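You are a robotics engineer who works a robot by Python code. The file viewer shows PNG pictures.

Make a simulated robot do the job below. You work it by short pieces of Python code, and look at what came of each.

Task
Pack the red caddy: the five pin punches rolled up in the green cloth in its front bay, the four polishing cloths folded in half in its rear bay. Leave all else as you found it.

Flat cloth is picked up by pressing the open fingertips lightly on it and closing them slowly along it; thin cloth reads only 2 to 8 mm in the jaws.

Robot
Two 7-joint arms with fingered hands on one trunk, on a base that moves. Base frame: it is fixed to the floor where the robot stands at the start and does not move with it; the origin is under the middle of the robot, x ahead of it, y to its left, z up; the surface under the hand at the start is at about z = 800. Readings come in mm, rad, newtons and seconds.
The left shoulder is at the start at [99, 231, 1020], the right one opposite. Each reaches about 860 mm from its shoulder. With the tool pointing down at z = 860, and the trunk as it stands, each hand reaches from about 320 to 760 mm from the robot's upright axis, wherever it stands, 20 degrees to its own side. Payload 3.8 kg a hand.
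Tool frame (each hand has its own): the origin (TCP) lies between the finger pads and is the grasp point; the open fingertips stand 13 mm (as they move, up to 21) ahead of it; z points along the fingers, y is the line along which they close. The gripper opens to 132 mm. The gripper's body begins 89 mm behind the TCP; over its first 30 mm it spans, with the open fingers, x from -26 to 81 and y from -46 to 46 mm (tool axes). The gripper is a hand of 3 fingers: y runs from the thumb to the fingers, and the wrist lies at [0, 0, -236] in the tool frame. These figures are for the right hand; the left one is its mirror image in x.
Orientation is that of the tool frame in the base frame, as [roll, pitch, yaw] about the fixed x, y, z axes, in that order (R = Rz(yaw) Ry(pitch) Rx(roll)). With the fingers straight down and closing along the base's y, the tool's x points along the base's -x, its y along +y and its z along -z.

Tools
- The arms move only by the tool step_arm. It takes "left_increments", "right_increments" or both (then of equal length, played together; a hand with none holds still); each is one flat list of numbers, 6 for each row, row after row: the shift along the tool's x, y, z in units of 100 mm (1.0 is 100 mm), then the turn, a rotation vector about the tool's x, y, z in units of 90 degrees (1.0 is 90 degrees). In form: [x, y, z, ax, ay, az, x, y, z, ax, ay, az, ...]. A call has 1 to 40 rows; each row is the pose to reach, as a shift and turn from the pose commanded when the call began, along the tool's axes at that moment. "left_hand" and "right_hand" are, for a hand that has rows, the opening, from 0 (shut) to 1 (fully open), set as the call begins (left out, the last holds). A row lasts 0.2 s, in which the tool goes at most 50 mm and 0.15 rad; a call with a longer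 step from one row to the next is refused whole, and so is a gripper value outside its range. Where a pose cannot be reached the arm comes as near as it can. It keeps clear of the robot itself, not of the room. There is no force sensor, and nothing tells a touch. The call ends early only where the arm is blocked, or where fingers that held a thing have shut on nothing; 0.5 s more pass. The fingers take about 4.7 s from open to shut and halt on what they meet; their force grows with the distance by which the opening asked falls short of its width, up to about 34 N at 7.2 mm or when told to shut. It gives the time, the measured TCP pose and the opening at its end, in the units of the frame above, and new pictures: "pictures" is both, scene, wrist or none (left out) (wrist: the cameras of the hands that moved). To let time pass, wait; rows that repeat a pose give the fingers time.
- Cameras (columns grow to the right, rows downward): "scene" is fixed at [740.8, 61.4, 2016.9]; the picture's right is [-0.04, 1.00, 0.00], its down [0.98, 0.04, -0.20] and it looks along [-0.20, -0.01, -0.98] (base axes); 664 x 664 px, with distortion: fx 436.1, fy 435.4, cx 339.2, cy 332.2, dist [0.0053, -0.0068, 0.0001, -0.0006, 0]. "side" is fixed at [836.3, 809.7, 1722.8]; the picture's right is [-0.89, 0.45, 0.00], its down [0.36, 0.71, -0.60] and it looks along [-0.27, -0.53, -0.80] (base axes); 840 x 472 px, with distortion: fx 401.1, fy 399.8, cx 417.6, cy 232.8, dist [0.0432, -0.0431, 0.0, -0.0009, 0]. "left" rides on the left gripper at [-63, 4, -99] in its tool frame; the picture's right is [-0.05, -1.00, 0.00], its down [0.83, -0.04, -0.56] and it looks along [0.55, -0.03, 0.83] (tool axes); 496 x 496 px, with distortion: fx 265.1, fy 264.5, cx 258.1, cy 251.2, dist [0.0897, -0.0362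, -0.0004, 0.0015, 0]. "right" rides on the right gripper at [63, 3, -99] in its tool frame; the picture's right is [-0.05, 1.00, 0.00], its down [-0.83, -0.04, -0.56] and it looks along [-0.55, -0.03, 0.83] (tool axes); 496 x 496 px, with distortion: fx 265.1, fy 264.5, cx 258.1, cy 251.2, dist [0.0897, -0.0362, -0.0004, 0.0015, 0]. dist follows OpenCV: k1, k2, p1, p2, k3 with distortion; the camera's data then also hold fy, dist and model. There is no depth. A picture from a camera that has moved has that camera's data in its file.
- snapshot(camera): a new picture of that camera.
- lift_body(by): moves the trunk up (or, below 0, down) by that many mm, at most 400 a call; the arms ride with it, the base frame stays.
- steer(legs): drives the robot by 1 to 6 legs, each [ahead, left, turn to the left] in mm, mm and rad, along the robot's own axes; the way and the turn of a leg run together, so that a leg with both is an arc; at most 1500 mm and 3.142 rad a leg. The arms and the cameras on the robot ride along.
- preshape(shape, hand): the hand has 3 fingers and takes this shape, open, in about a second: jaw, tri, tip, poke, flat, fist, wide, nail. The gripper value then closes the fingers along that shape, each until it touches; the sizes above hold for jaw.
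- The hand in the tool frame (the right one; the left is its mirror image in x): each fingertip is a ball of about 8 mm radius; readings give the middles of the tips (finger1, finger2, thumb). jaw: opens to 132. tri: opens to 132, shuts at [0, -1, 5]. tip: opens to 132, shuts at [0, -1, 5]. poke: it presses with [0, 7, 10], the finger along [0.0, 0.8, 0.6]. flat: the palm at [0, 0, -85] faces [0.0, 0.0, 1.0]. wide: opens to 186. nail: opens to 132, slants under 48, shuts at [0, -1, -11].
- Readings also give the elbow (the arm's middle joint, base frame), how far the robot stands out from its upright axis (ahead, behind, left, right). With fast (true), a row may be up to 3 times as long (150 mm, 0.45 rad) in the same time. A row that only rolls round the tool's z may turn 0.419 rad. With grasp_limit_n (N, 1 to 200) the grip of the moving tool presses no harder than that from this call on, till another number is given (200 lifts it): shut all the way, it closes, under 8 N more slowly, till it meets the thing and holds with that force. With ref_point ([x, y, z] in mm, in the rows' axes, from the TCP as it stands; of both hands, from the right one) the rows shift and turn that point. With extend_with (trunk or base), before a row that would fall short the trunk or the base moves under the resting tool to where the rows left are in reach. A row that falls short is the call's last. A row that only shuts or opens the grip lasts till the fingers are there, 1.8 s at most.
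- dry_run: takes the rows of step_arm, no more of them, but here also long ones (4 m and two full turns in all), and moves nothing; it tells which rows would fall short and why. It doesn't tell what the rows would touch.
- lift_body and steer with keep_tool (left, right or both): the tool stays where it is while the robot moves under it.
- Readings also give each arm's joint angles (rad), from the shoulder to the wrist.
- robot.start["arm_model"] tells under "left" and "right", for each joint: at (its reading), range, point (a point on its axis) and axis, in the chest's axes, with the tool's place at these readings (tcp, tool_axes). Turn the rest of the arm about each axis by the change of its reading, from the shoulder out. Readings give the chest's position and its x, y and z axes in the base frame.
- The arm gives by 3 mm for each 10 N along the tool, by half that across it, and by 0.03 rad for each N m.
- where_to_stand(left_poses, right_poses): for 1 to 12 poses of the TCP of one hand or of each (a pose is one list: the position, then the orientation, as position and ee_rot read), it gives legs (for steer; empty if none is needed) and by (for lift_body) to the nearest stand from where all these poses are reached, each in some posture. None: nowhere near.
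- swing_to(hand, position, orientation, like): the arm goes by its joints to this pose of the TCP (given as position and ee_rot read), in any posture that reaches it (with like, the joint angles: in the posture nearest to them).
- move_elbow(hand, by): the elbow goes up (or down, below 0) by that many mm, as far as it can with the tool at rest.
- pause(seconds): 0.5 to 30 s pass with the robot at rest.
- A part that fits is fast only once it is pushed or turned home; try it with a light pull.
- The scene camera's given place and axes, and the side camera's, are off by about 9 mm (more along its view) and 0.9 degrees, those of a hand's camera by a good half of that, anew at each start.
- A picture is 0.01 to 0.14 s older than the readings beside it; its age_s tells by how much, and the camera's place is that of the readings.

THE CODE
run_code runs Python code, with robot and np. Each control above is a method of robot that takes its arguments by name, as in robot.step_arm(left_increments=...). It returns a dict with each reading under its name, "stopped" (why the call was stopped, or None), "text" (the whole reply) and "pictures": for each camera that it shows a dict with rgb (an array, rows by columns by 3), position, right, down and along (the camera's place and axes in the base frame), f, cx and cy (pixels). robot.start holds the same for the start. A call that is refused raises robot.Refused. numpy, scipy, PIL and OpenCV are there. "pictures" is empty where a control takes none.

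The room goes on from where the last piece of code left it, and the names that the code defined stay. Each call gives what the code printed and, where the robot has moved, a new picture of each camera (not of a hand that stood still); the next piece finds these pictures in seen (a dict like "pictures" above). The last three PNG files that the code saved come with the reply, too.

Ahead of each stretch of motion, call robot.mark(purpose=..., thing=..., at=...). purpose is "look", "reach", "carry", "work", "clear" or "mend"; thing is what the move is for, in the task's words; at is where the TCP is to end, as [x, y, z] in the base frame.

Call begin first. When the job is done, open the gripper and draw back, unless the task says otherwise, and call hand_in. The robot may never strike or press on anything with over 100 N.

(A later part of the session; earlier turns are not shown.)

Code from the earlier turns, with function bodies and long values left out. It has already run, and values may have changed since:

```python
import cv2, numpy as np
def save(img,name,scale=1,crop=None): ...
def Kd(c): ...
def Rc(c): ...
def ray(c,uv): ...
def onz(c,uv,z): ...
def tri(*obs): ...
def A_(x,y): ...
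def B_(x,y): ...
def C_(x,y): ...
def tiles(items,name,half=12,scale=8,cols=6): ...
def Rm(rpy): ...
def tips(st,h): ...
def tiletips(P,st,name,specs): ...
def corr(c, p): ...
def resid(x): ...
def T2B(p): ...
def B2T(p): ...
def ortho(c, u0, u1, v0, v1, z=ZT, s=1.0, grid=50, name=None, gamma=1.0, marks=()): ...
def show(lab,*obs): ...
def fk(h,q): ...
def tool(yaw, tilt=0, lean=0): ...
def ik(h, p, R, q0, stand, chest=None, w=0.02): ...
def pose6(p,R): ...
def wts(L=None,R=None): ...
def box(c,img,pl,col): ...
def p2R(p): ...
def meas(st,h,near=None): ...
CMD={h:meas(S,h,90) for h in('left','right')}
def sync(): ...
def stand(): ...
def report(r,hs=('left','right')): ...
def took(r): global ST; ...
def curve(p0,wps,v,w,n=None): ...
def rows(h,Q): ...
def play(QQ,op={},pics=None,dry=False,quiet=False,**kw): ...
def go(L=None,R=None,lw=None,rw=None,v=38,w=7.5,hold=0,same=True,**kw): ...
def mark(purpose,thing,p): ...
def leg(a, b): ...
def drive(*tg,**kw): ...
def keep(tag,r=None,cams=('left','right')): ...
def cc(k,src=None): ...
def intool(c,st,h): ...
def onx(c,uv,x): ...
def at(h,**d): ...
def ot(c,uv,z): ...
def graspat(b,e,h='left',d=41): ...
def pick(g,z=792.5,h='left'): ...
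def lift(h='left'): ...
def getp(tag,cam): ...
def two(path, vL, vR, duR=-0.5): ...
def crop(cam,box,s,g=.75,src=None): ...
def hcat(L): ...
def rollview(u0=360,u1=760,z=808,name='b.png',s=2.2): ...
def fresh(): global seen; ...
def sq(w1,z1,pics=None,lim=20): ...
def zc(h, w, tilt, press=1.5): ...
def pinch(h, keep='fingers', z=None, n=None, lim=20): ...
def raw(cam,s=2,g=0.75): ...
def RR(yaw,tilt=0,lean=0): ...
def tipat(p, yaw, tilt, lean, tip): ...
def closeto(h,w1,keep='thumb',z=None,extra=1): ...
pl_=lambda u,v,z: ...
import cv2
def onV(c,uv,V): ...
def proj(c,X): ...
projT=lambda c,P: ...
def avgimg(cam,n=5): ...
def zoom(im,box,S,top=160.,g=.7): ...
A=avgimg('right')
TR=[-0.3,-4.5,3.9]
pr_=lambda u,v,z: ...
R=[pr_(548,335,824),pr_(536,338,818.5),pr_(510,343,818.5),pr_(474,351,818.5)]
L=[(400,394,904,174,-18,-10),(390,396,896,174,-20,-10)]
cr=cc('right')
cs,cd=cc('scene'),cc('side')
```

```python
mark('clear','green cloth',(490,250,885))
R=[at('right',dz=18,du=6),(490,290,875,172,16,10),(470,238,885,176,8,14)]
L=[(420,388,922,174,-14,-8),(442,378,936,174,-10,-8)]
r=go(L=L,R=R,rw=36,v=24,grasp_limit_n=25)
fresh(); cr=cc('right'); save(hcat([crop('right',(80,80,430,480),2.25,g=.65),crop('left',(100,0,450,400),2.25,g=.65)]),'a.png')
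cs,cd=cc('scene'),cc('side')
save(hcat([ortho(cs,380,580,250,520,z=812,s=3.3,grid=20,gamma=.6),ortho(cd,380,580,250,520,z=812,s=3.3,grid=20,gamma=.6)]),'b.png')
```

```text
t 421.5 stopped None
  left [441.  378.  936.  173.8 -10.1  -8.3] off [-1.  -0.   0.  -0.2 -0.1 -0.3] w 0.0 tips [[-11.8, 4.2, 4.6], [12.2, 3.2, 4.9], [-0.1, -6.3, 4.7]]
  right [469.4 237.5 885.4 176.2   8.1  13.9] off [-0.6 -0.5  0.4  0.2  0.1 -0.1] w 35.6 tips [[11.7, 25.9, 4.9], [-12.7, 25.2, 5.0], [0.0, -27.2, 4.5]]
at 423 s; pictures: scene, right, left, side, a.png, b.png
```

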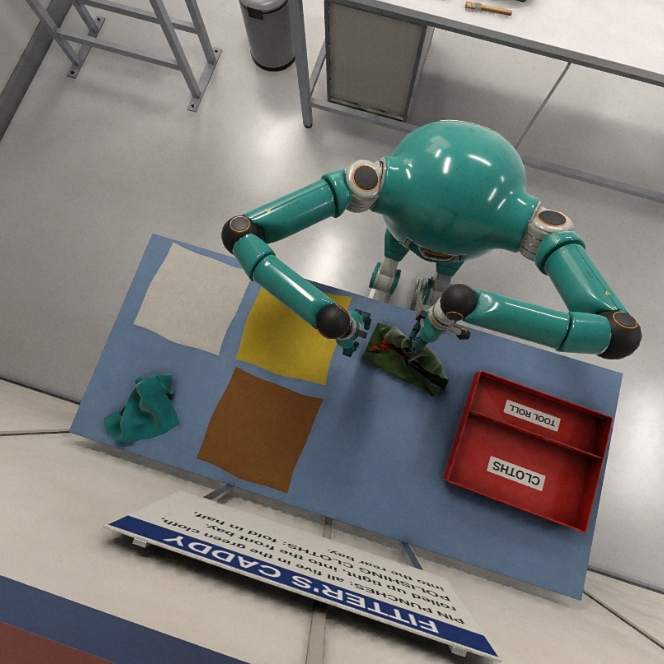

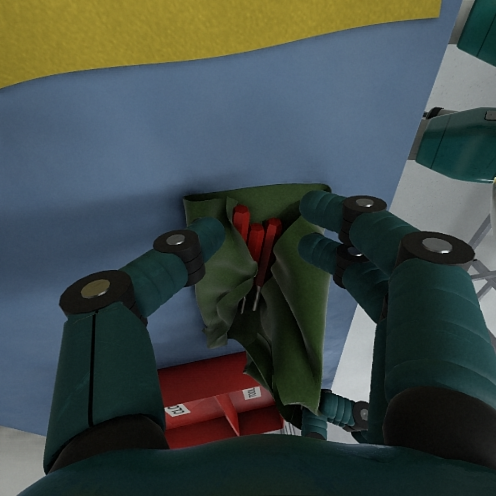

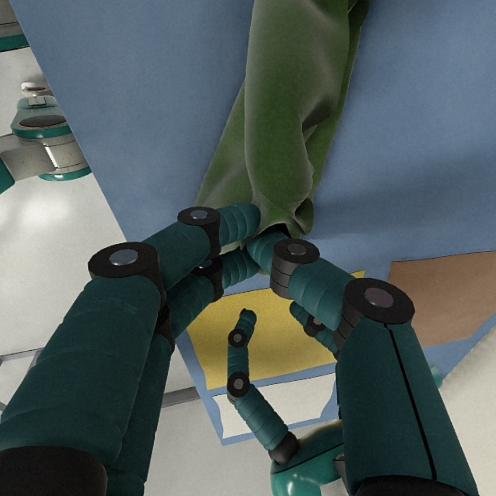

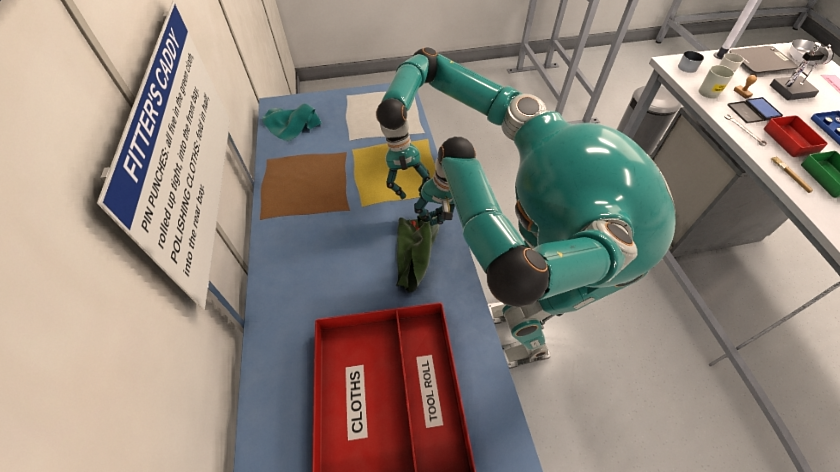

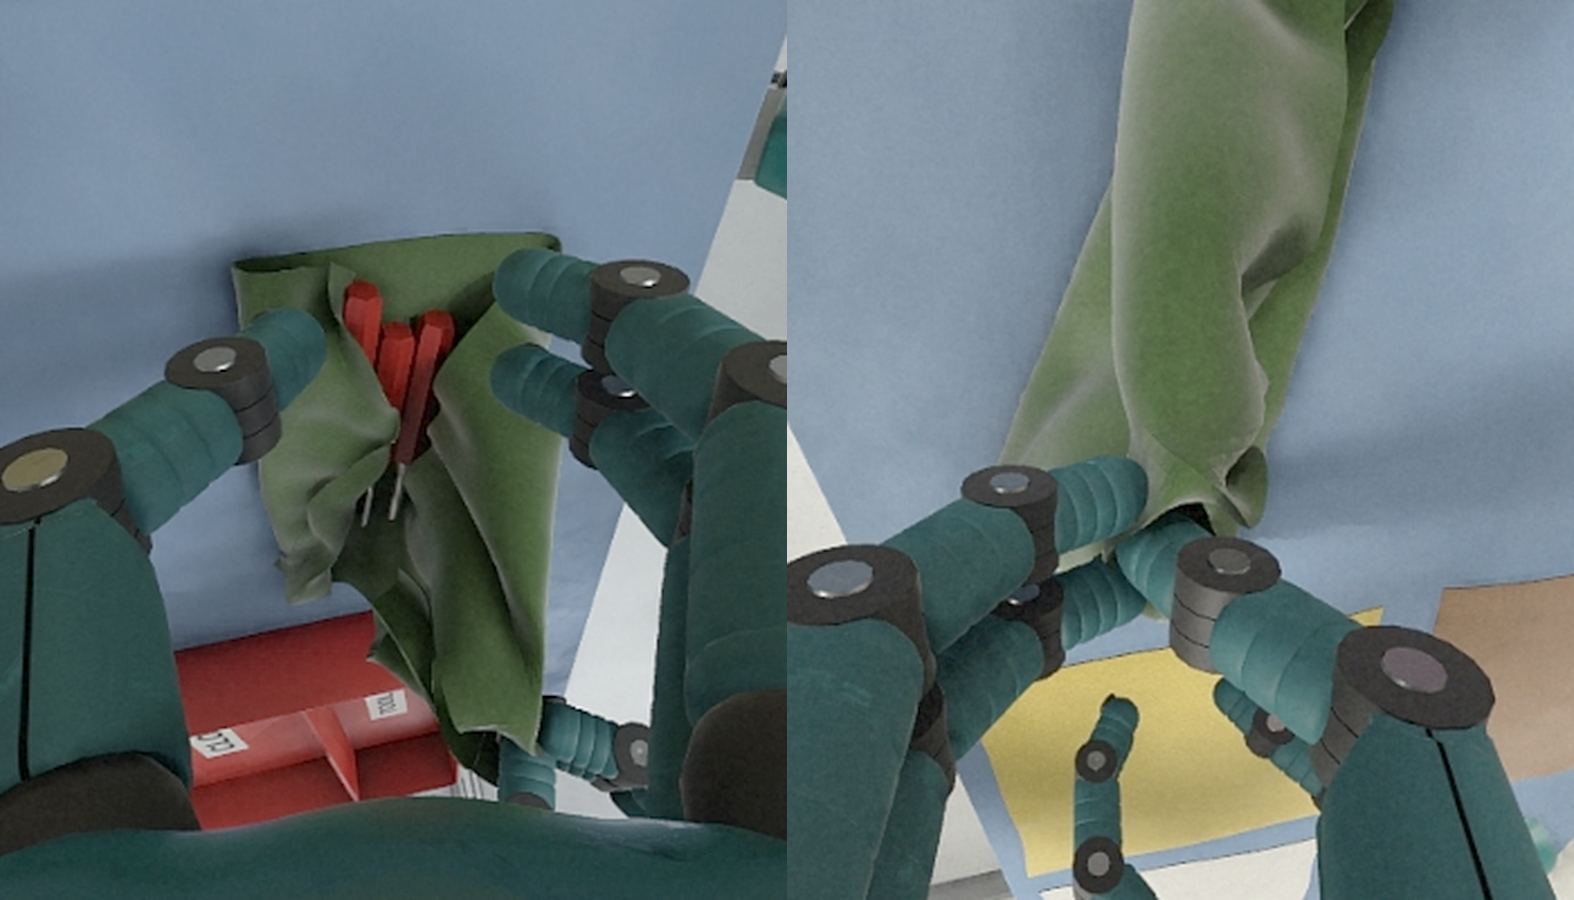

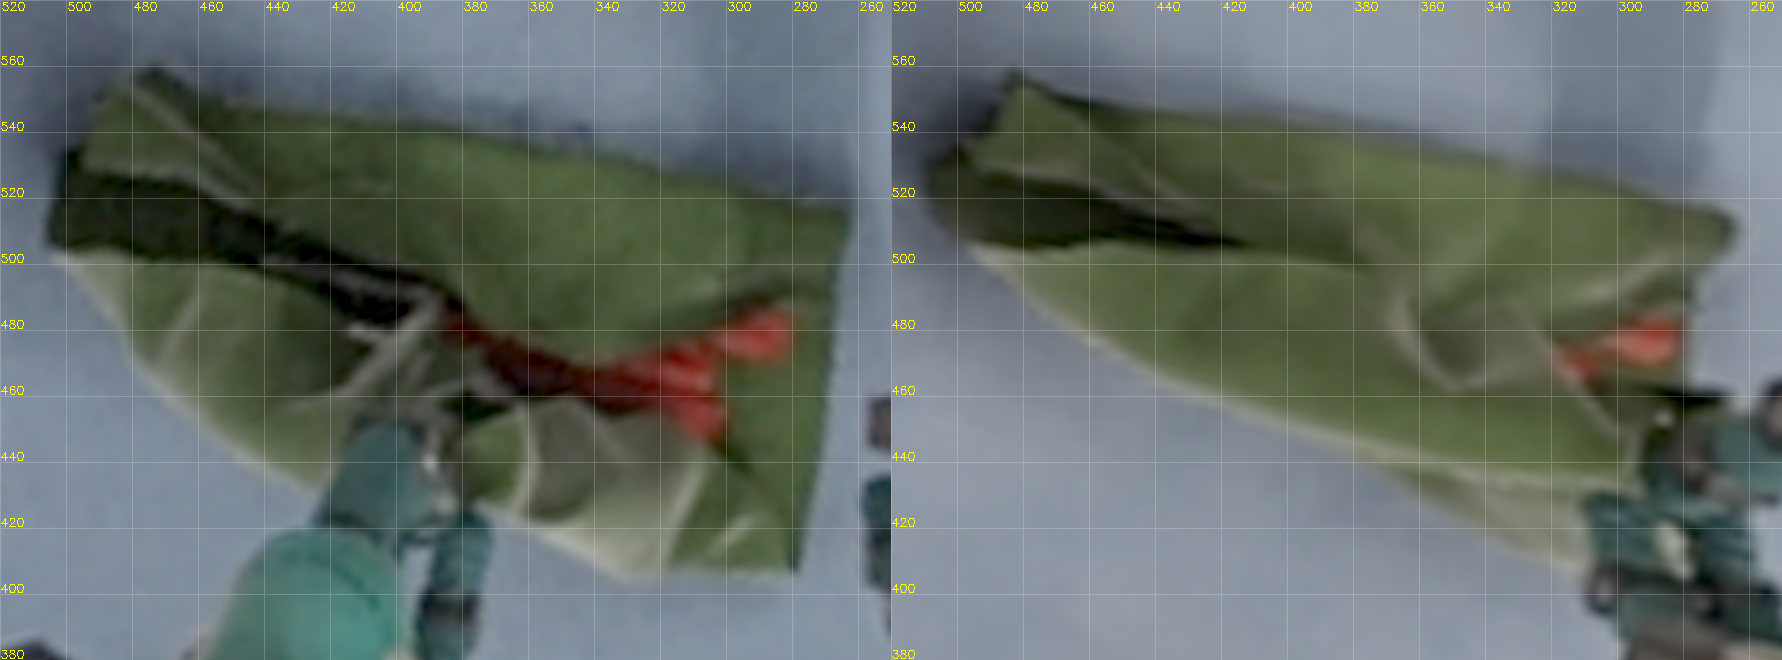

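```python
L=[(498,368,933,171,-2,-8),(550,358,901,169,8,-7),(576,352,856,168,14,-6),(578,352,829,168,16,-6)]
R=[(480,226,888,176,8,16)]
go(L=L,R=R,dry=True)
mark('work','green cloth',L[-1][:3])
r=go(L=L,R=R,v=26)
fresh(); cr=cc('right'); save(hcat([crop('right',(80,80,430,480),2.25,g=.65),crop('left',(0,0,400,460),1.95,g=.65)]),'a.png')
cs,cd=cc('scene'),cc('side')
save(hcat([ortho(cs,380,640,250,520,z=812,s=3.3,grid=20,gamma=.6),ortho(cd,380,640,250,520,z=812,s=3.3,grid=20,gamma=.6)]),'b.png')
```

```text
8 rows: every row is in reach
left fingertips at the last pose, as now bent (base frame): [[651.0, 196.0, 823.0], [641.0, 174.0, 827.0], [654.0, 181.0, 823.0]]
right fingertips at the last pose, as now bent (base frame): [[495.0, 88.0, 884.0], [503.0, 109.0, 891.0], [548.0, 81.0, 880.0]]
t 428.0 stopped None
  left [577.1 352.9 828.1 167.8  15.9  -6.1] off [-0.9  0.9 -0.9 -0.2 -0.1 -0.1] w 0.0 tips [[-11.8, 4.2, 4.6], [12.2, 3.2, 4.9], [-0.1, -6.3, 4.7]]
  right [479.9 226.1 887.5 176.    7.8  16.1] off [-0.1  0.1 -0.5 -0.  -0.2  0.1] w 35.6 tips [[11.7, 25.9, 4.9], [-12.7, 25.2, 5.0], [0.0, -27.2, 4.5]]
at 429 s; pictures: scene, right, left, side, a.png, b.png
```

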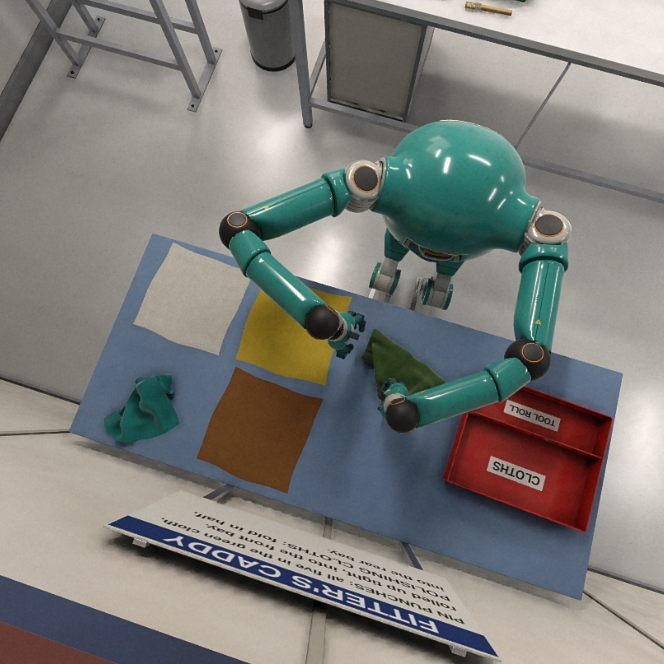

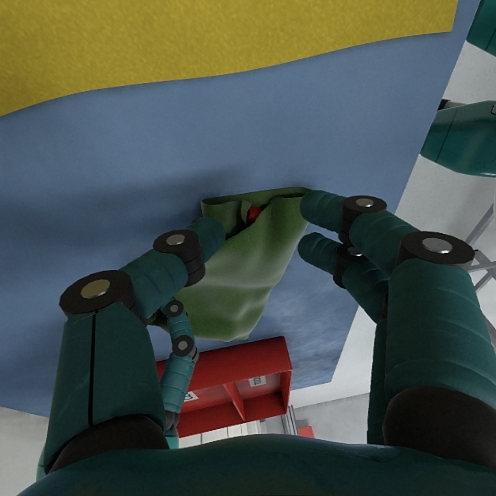

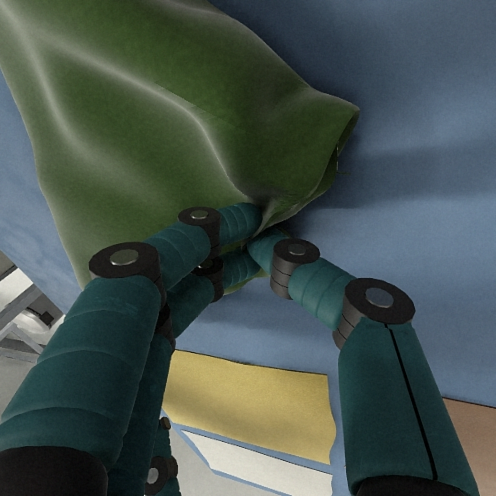

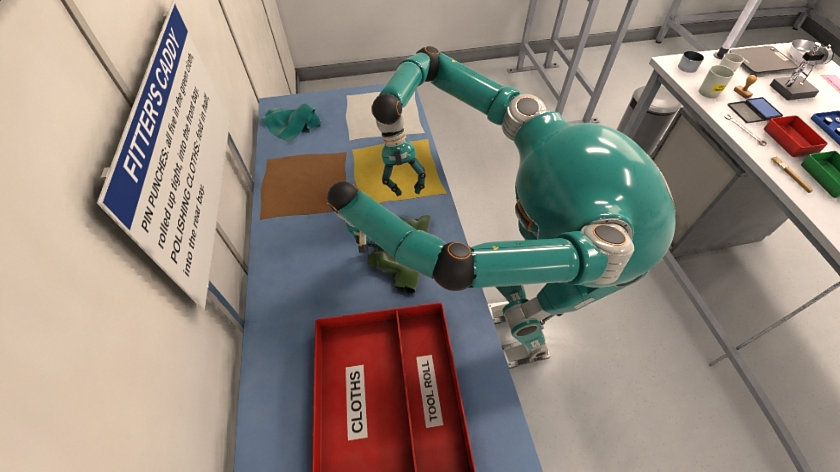

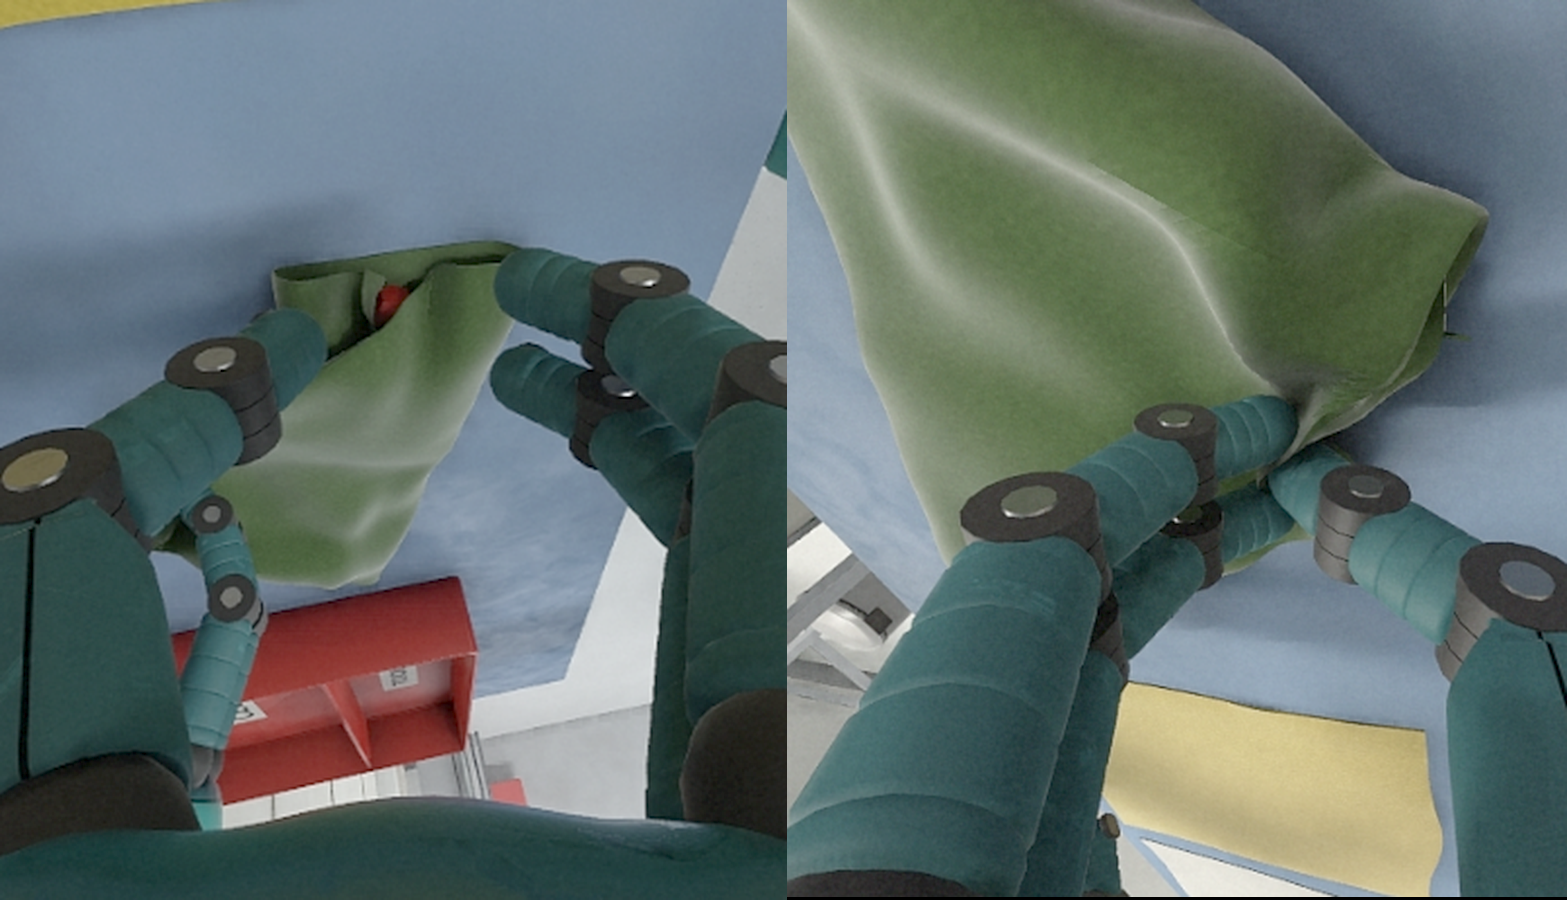

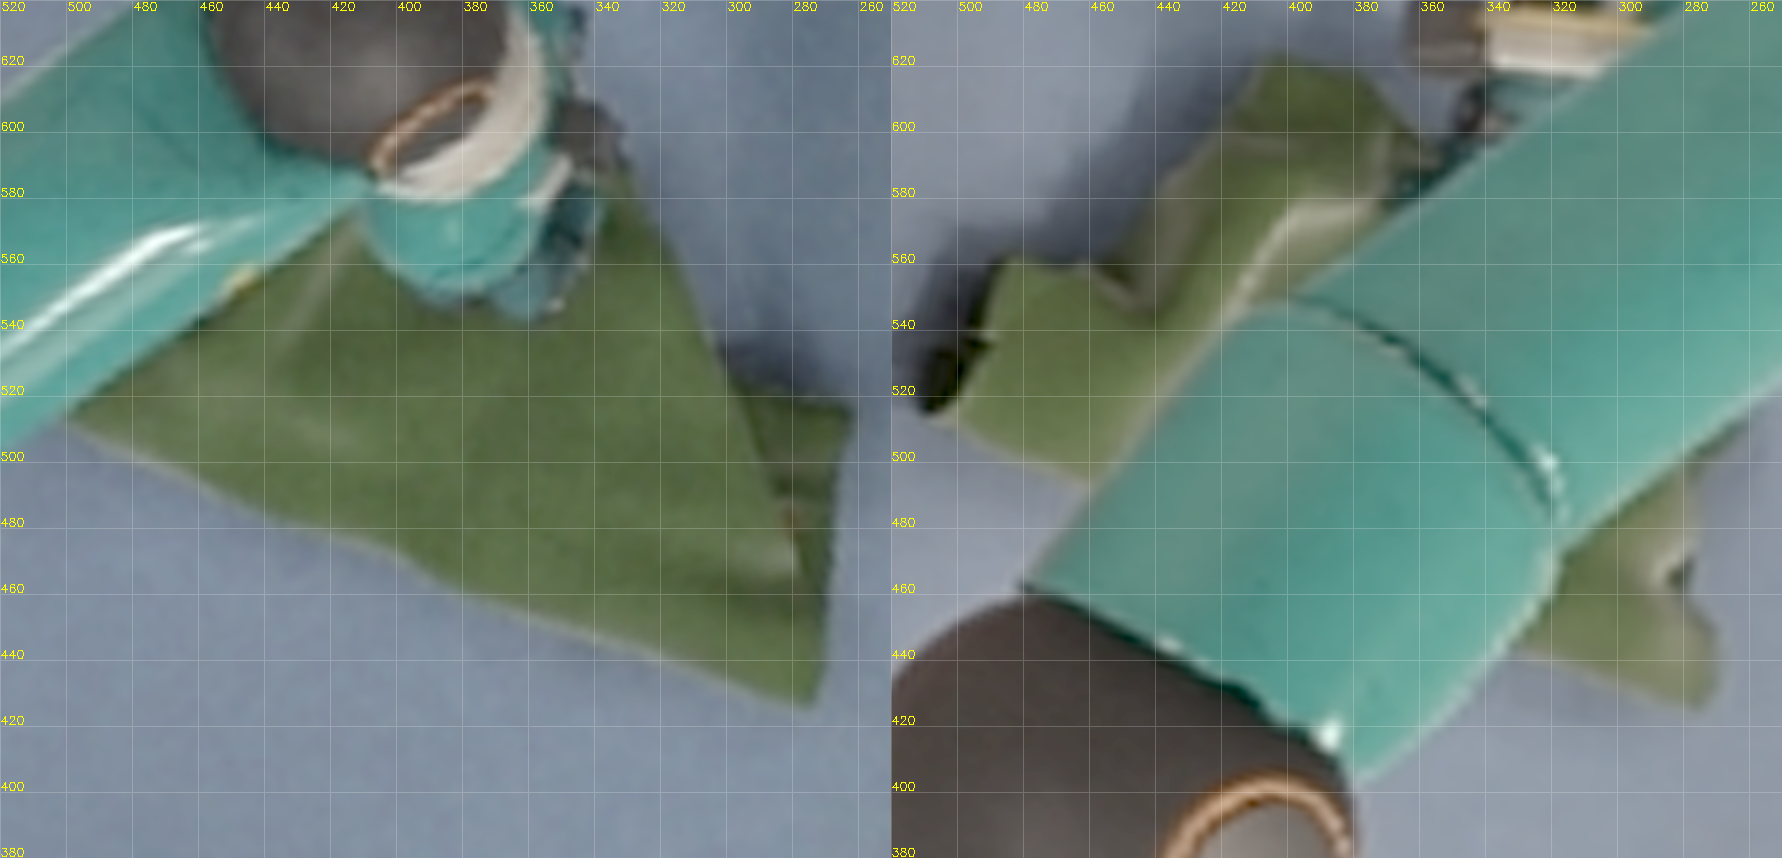

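```python
mark('clear','green cloth',(560,520,892))
r=play({'left':np.array([at('left',du=4*k,dv=-k,dz=-1.5*k) for k in (1,2,3,4)])},{'left':30})
L=[at('left',du=22,dv=-4),at('left',du=24,dv=6,dz=34),(575,460,892,172,8,-10),(545,528,890,174,2,-16)]
R=[at('right',dz=1),at('right',dz=2,dv=2),(484,290,892,171,3,7),(486,338,890,168,0,0)]
r=go(L=L,R=R,rw=88,v=30)
fresh(); cr,cl=cc('right'),cc('left')
save(hcat([ortho(cr,410,640,250,440,z=812,s=4,grid=20,gamma=.65),ortho(cl,410,640,320,530,z=812,s=4,grid=20,gamma=.65)]),'c.png'); rollview(400,660)
```

```text
t 430.7 stopped None
  left [592.6 348.1 822.7 167.9  15.9  -6. ] off [-1.4  0.1 -0.3 -0.1 -0.1 -0. ] w 31.3 tips [[-12.5, 23.8, 5.0], [12.3, 22.9, 5.8], [-0.6, -25.1, 4.1]]
t 433.4 stopped None
  left [543.7 528.2 889.8 174.2   1.9 -16.1] off [-1.3  0.2 -0.2  0.2 -0.1 -0.1] w 31.0 tips [[-11.6, 23.5, 5.4], [12.3, 22.9, 5.8], [0.4, -24.1, 3.9]]
  right [486.  338.6 890.  167.7   0.    0.2] off [-0.   0.6  0.  -0.3  0.   0.2] w 87.1 tips [[12.3, 52.2, 6.6], [-12.6, 51.8, 5.2], [-0.4, -53.8, 4.3]]
at 433 s; pictures: scene, right, left, side, c.png, b.png
```

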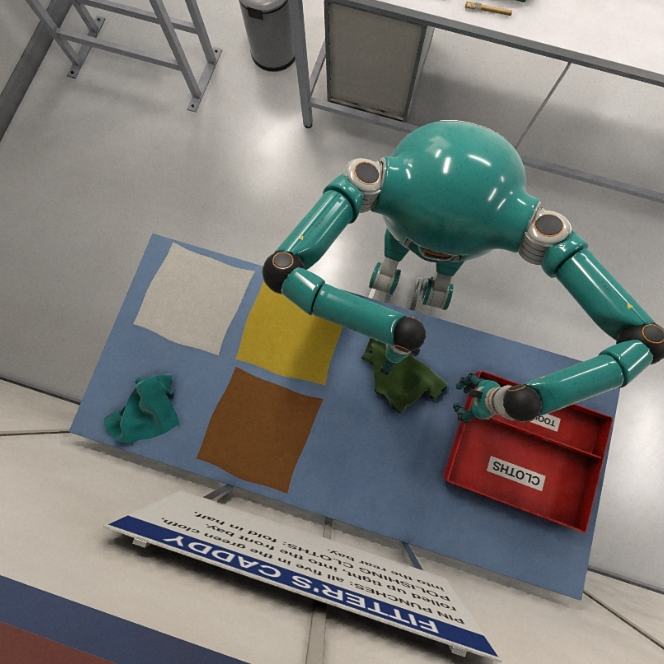

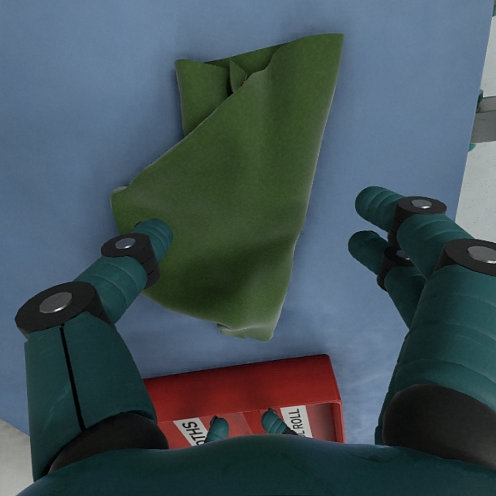

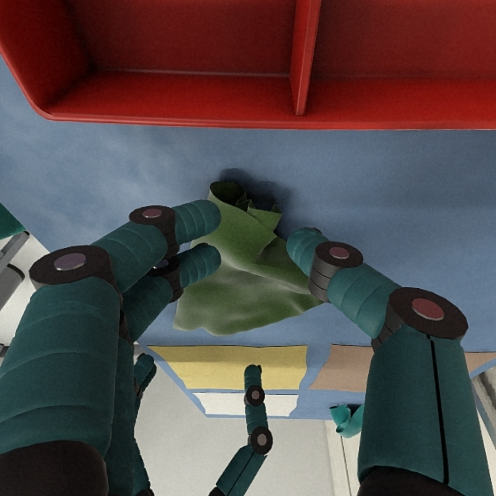

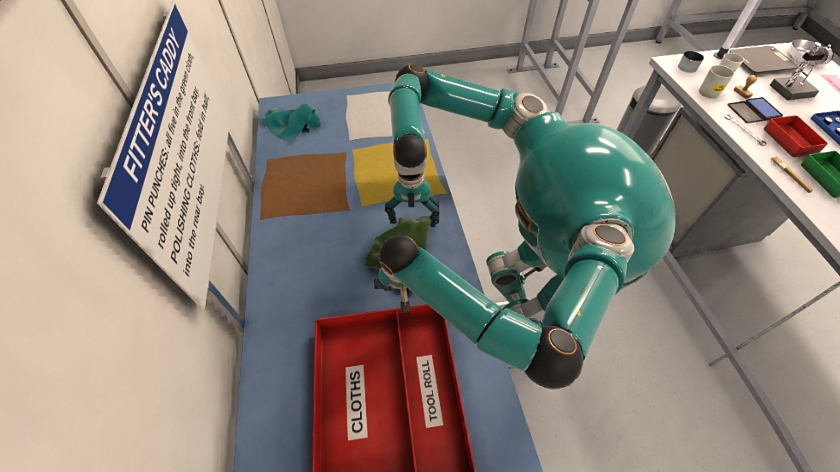

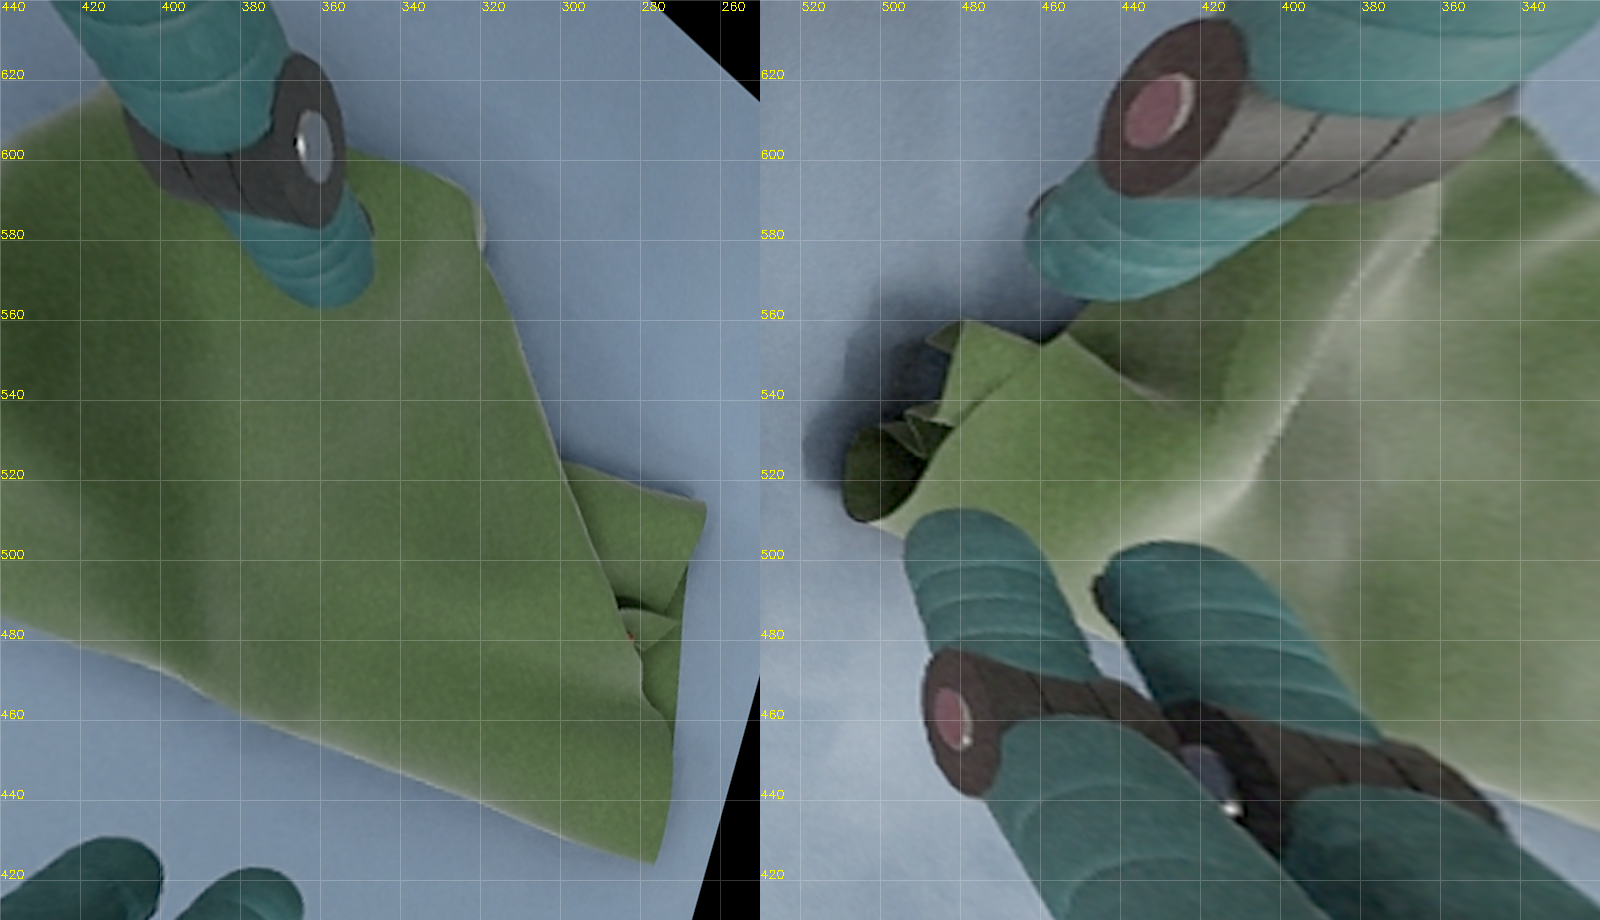

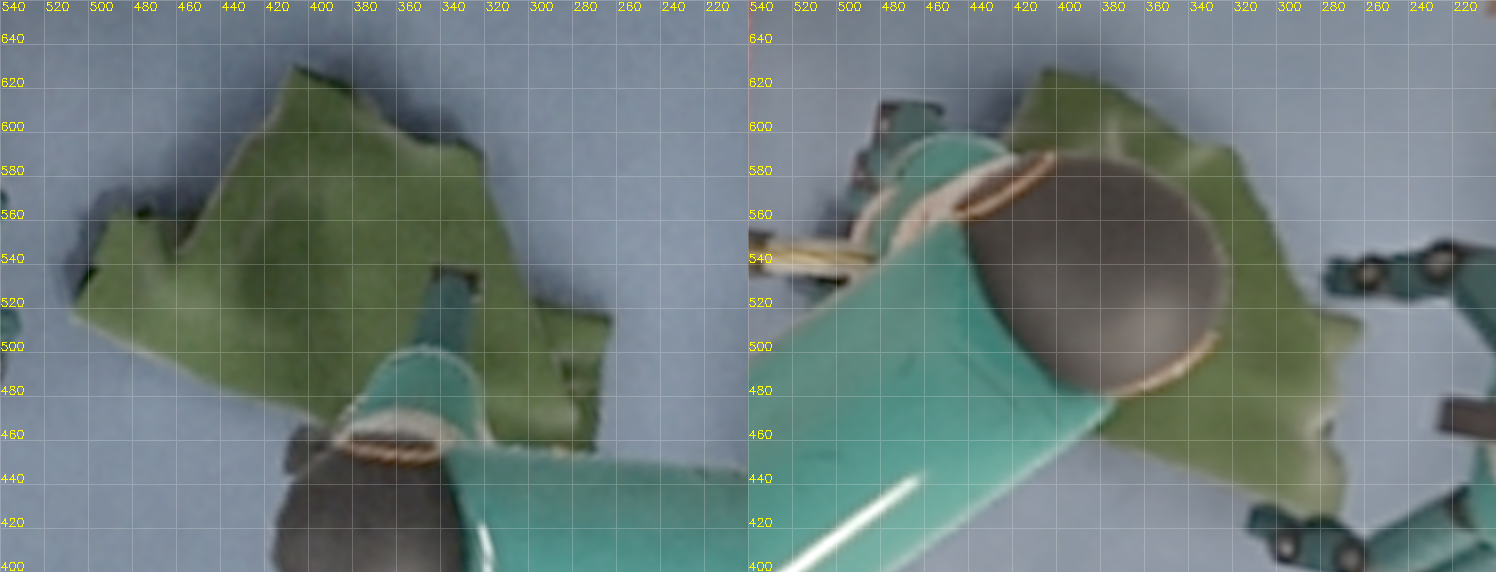

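```python
TL=[0,-12,4.2]
pl_=lambda u,v,z: tipat((u,v,z),170,26,-14,TL)
L=[pl_(596,440,858),pl_(596,384,828),pl_(595,377,801.0)]
G=np.array([489.5,345.7,817,168,0,0.])
R=[at('right',dv=-4,dlean=3),(488,338,880,168,0,3),(489,342,868,168,0,2)]
go(L=L+[pl_(603,375,801.)],R=R+[G],dry=True)
mark('reach','pin punches rolled in the green cloth',G[:3])
r=go(L=L,R=R,lw=8,v=28)
fresh(); save(hcat([crop('left',(0,30,400,460),2.1,g=.65),crop('right',(30,0,430,430),2.1,g=.65)]),'a.png')
```

```text
8 rows: every row is in reach
left fingertips at the last pose, as now bent (base frame): [[655.0, 224.0, 818.0], [648.0, 202.0, 825.0], [691.0, 194.0, 804.0]]
right fingertips at the last pose, as now bent (base frame): [[513.0, 215.0, 811.0], [524.0, 236.0, 812.0], [612.0, 176.0, 813.0]]
t 435.6 stopped None
  left [584.9 380.1 817.8 170.1  26.  -13.9] off [-1.1  0.   0.4  0.1 -0.   0.1] w 8.7 tips [[-12.3, 12.4, 4.2], [11.6, 12.4, 4.8], [0.1, -11.6, 4.0]]
  right [488.7 342.3 868.3 167.9  -0.2   2.3] off [-0.3  0.3  0.3 -0.1 -0.2  0.3] w 87.1 tips [[12.3, 52.2, 6.6], [-12.6, 51.8, 5.2], [-0.4, -53.8, 4.3]]
at 436 s; pictures: scene, right, left, side, a.png
```

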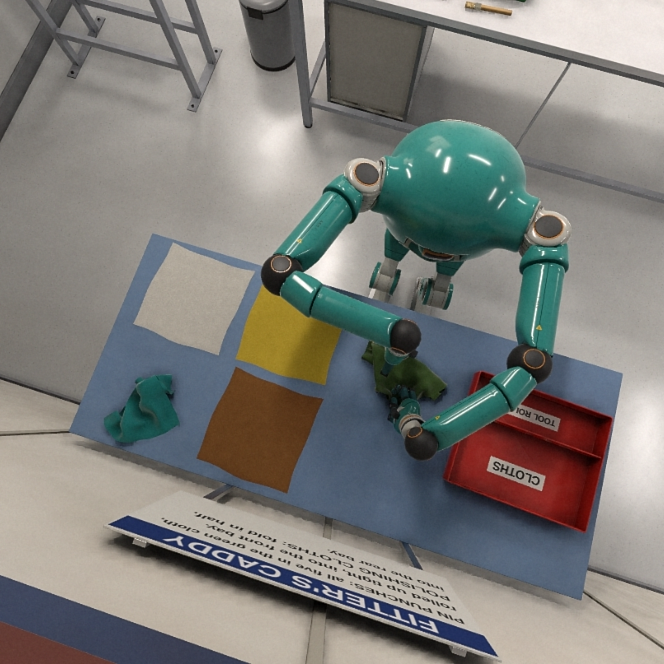

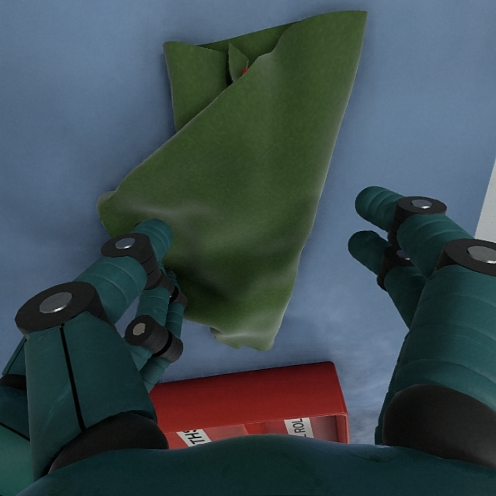

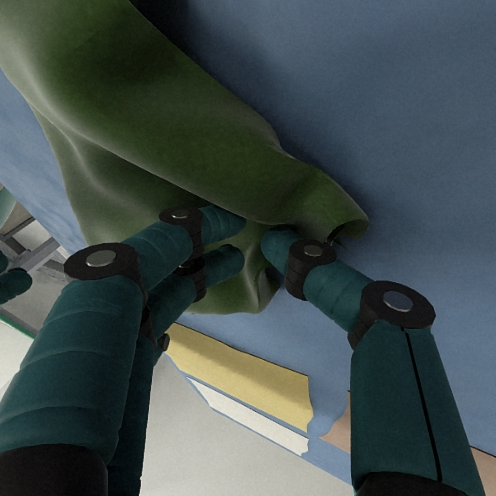

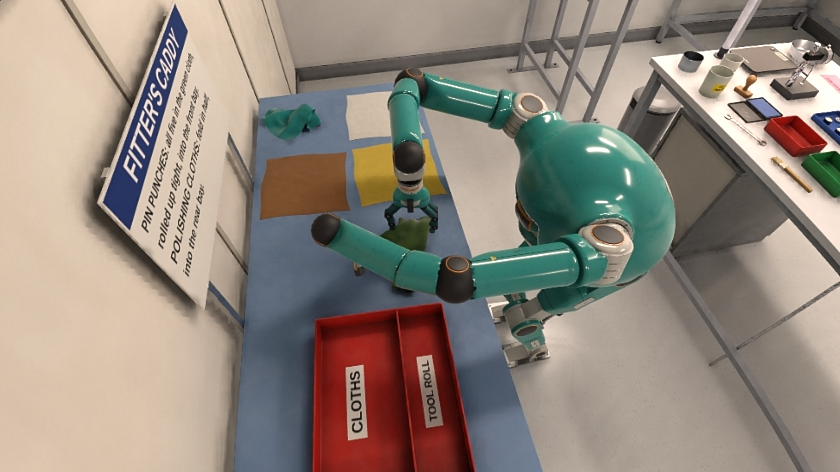

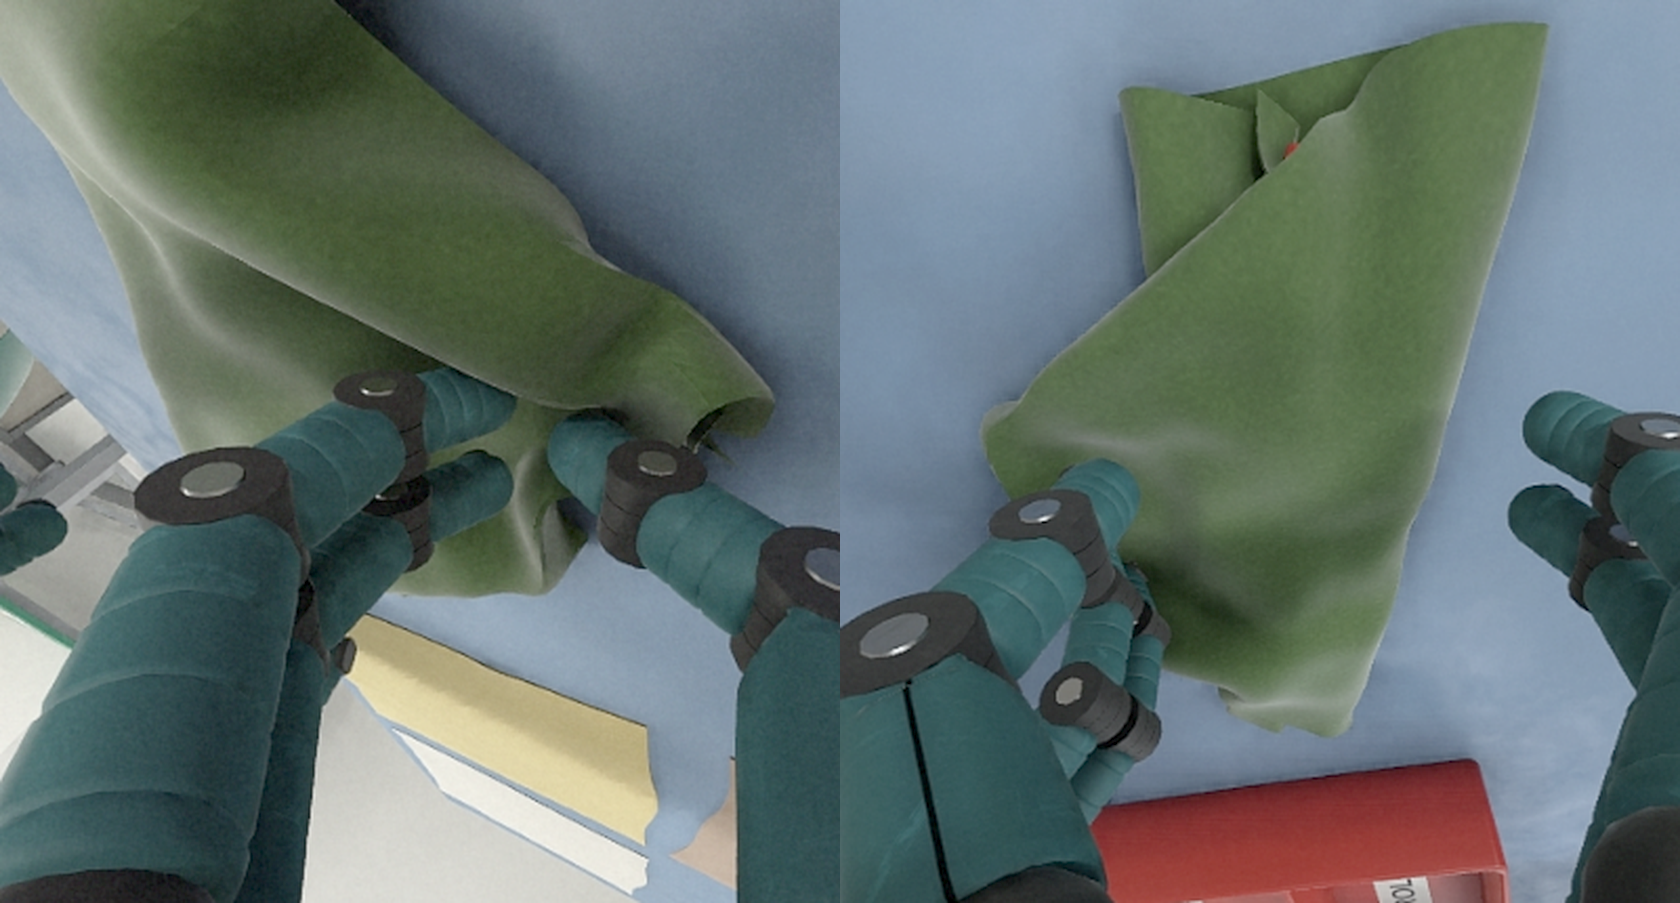

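```python
import time
print(CMD)
print(stand())
```

```text
{'left': array([585.94380843, 380.03795298, 817.39024648, 170.        ,  26.        , -14.        ]), 'right': array([489., 342., 868., 168.,   0.,   2.])}
(np.float64(24.37797980937979), np.float64(368.9531191092081), np.float64(-0.10685008452464592))
at 436 s; pictures: none, as the robot has not moved
```

```python
fresh()
rollview(380,700)
save(hcat([crop('left',(0,0,496,496),1.6),crop('right',(0,0,496,496),1.6)]),'a.png')
save(hcat([crop('scene',(0,0,664,664),1.2),crop('side',(0,0,840,472),1.2)]),'c.png')
```

```text
at 436 s; pictures: b.png, a.png, c.png
```

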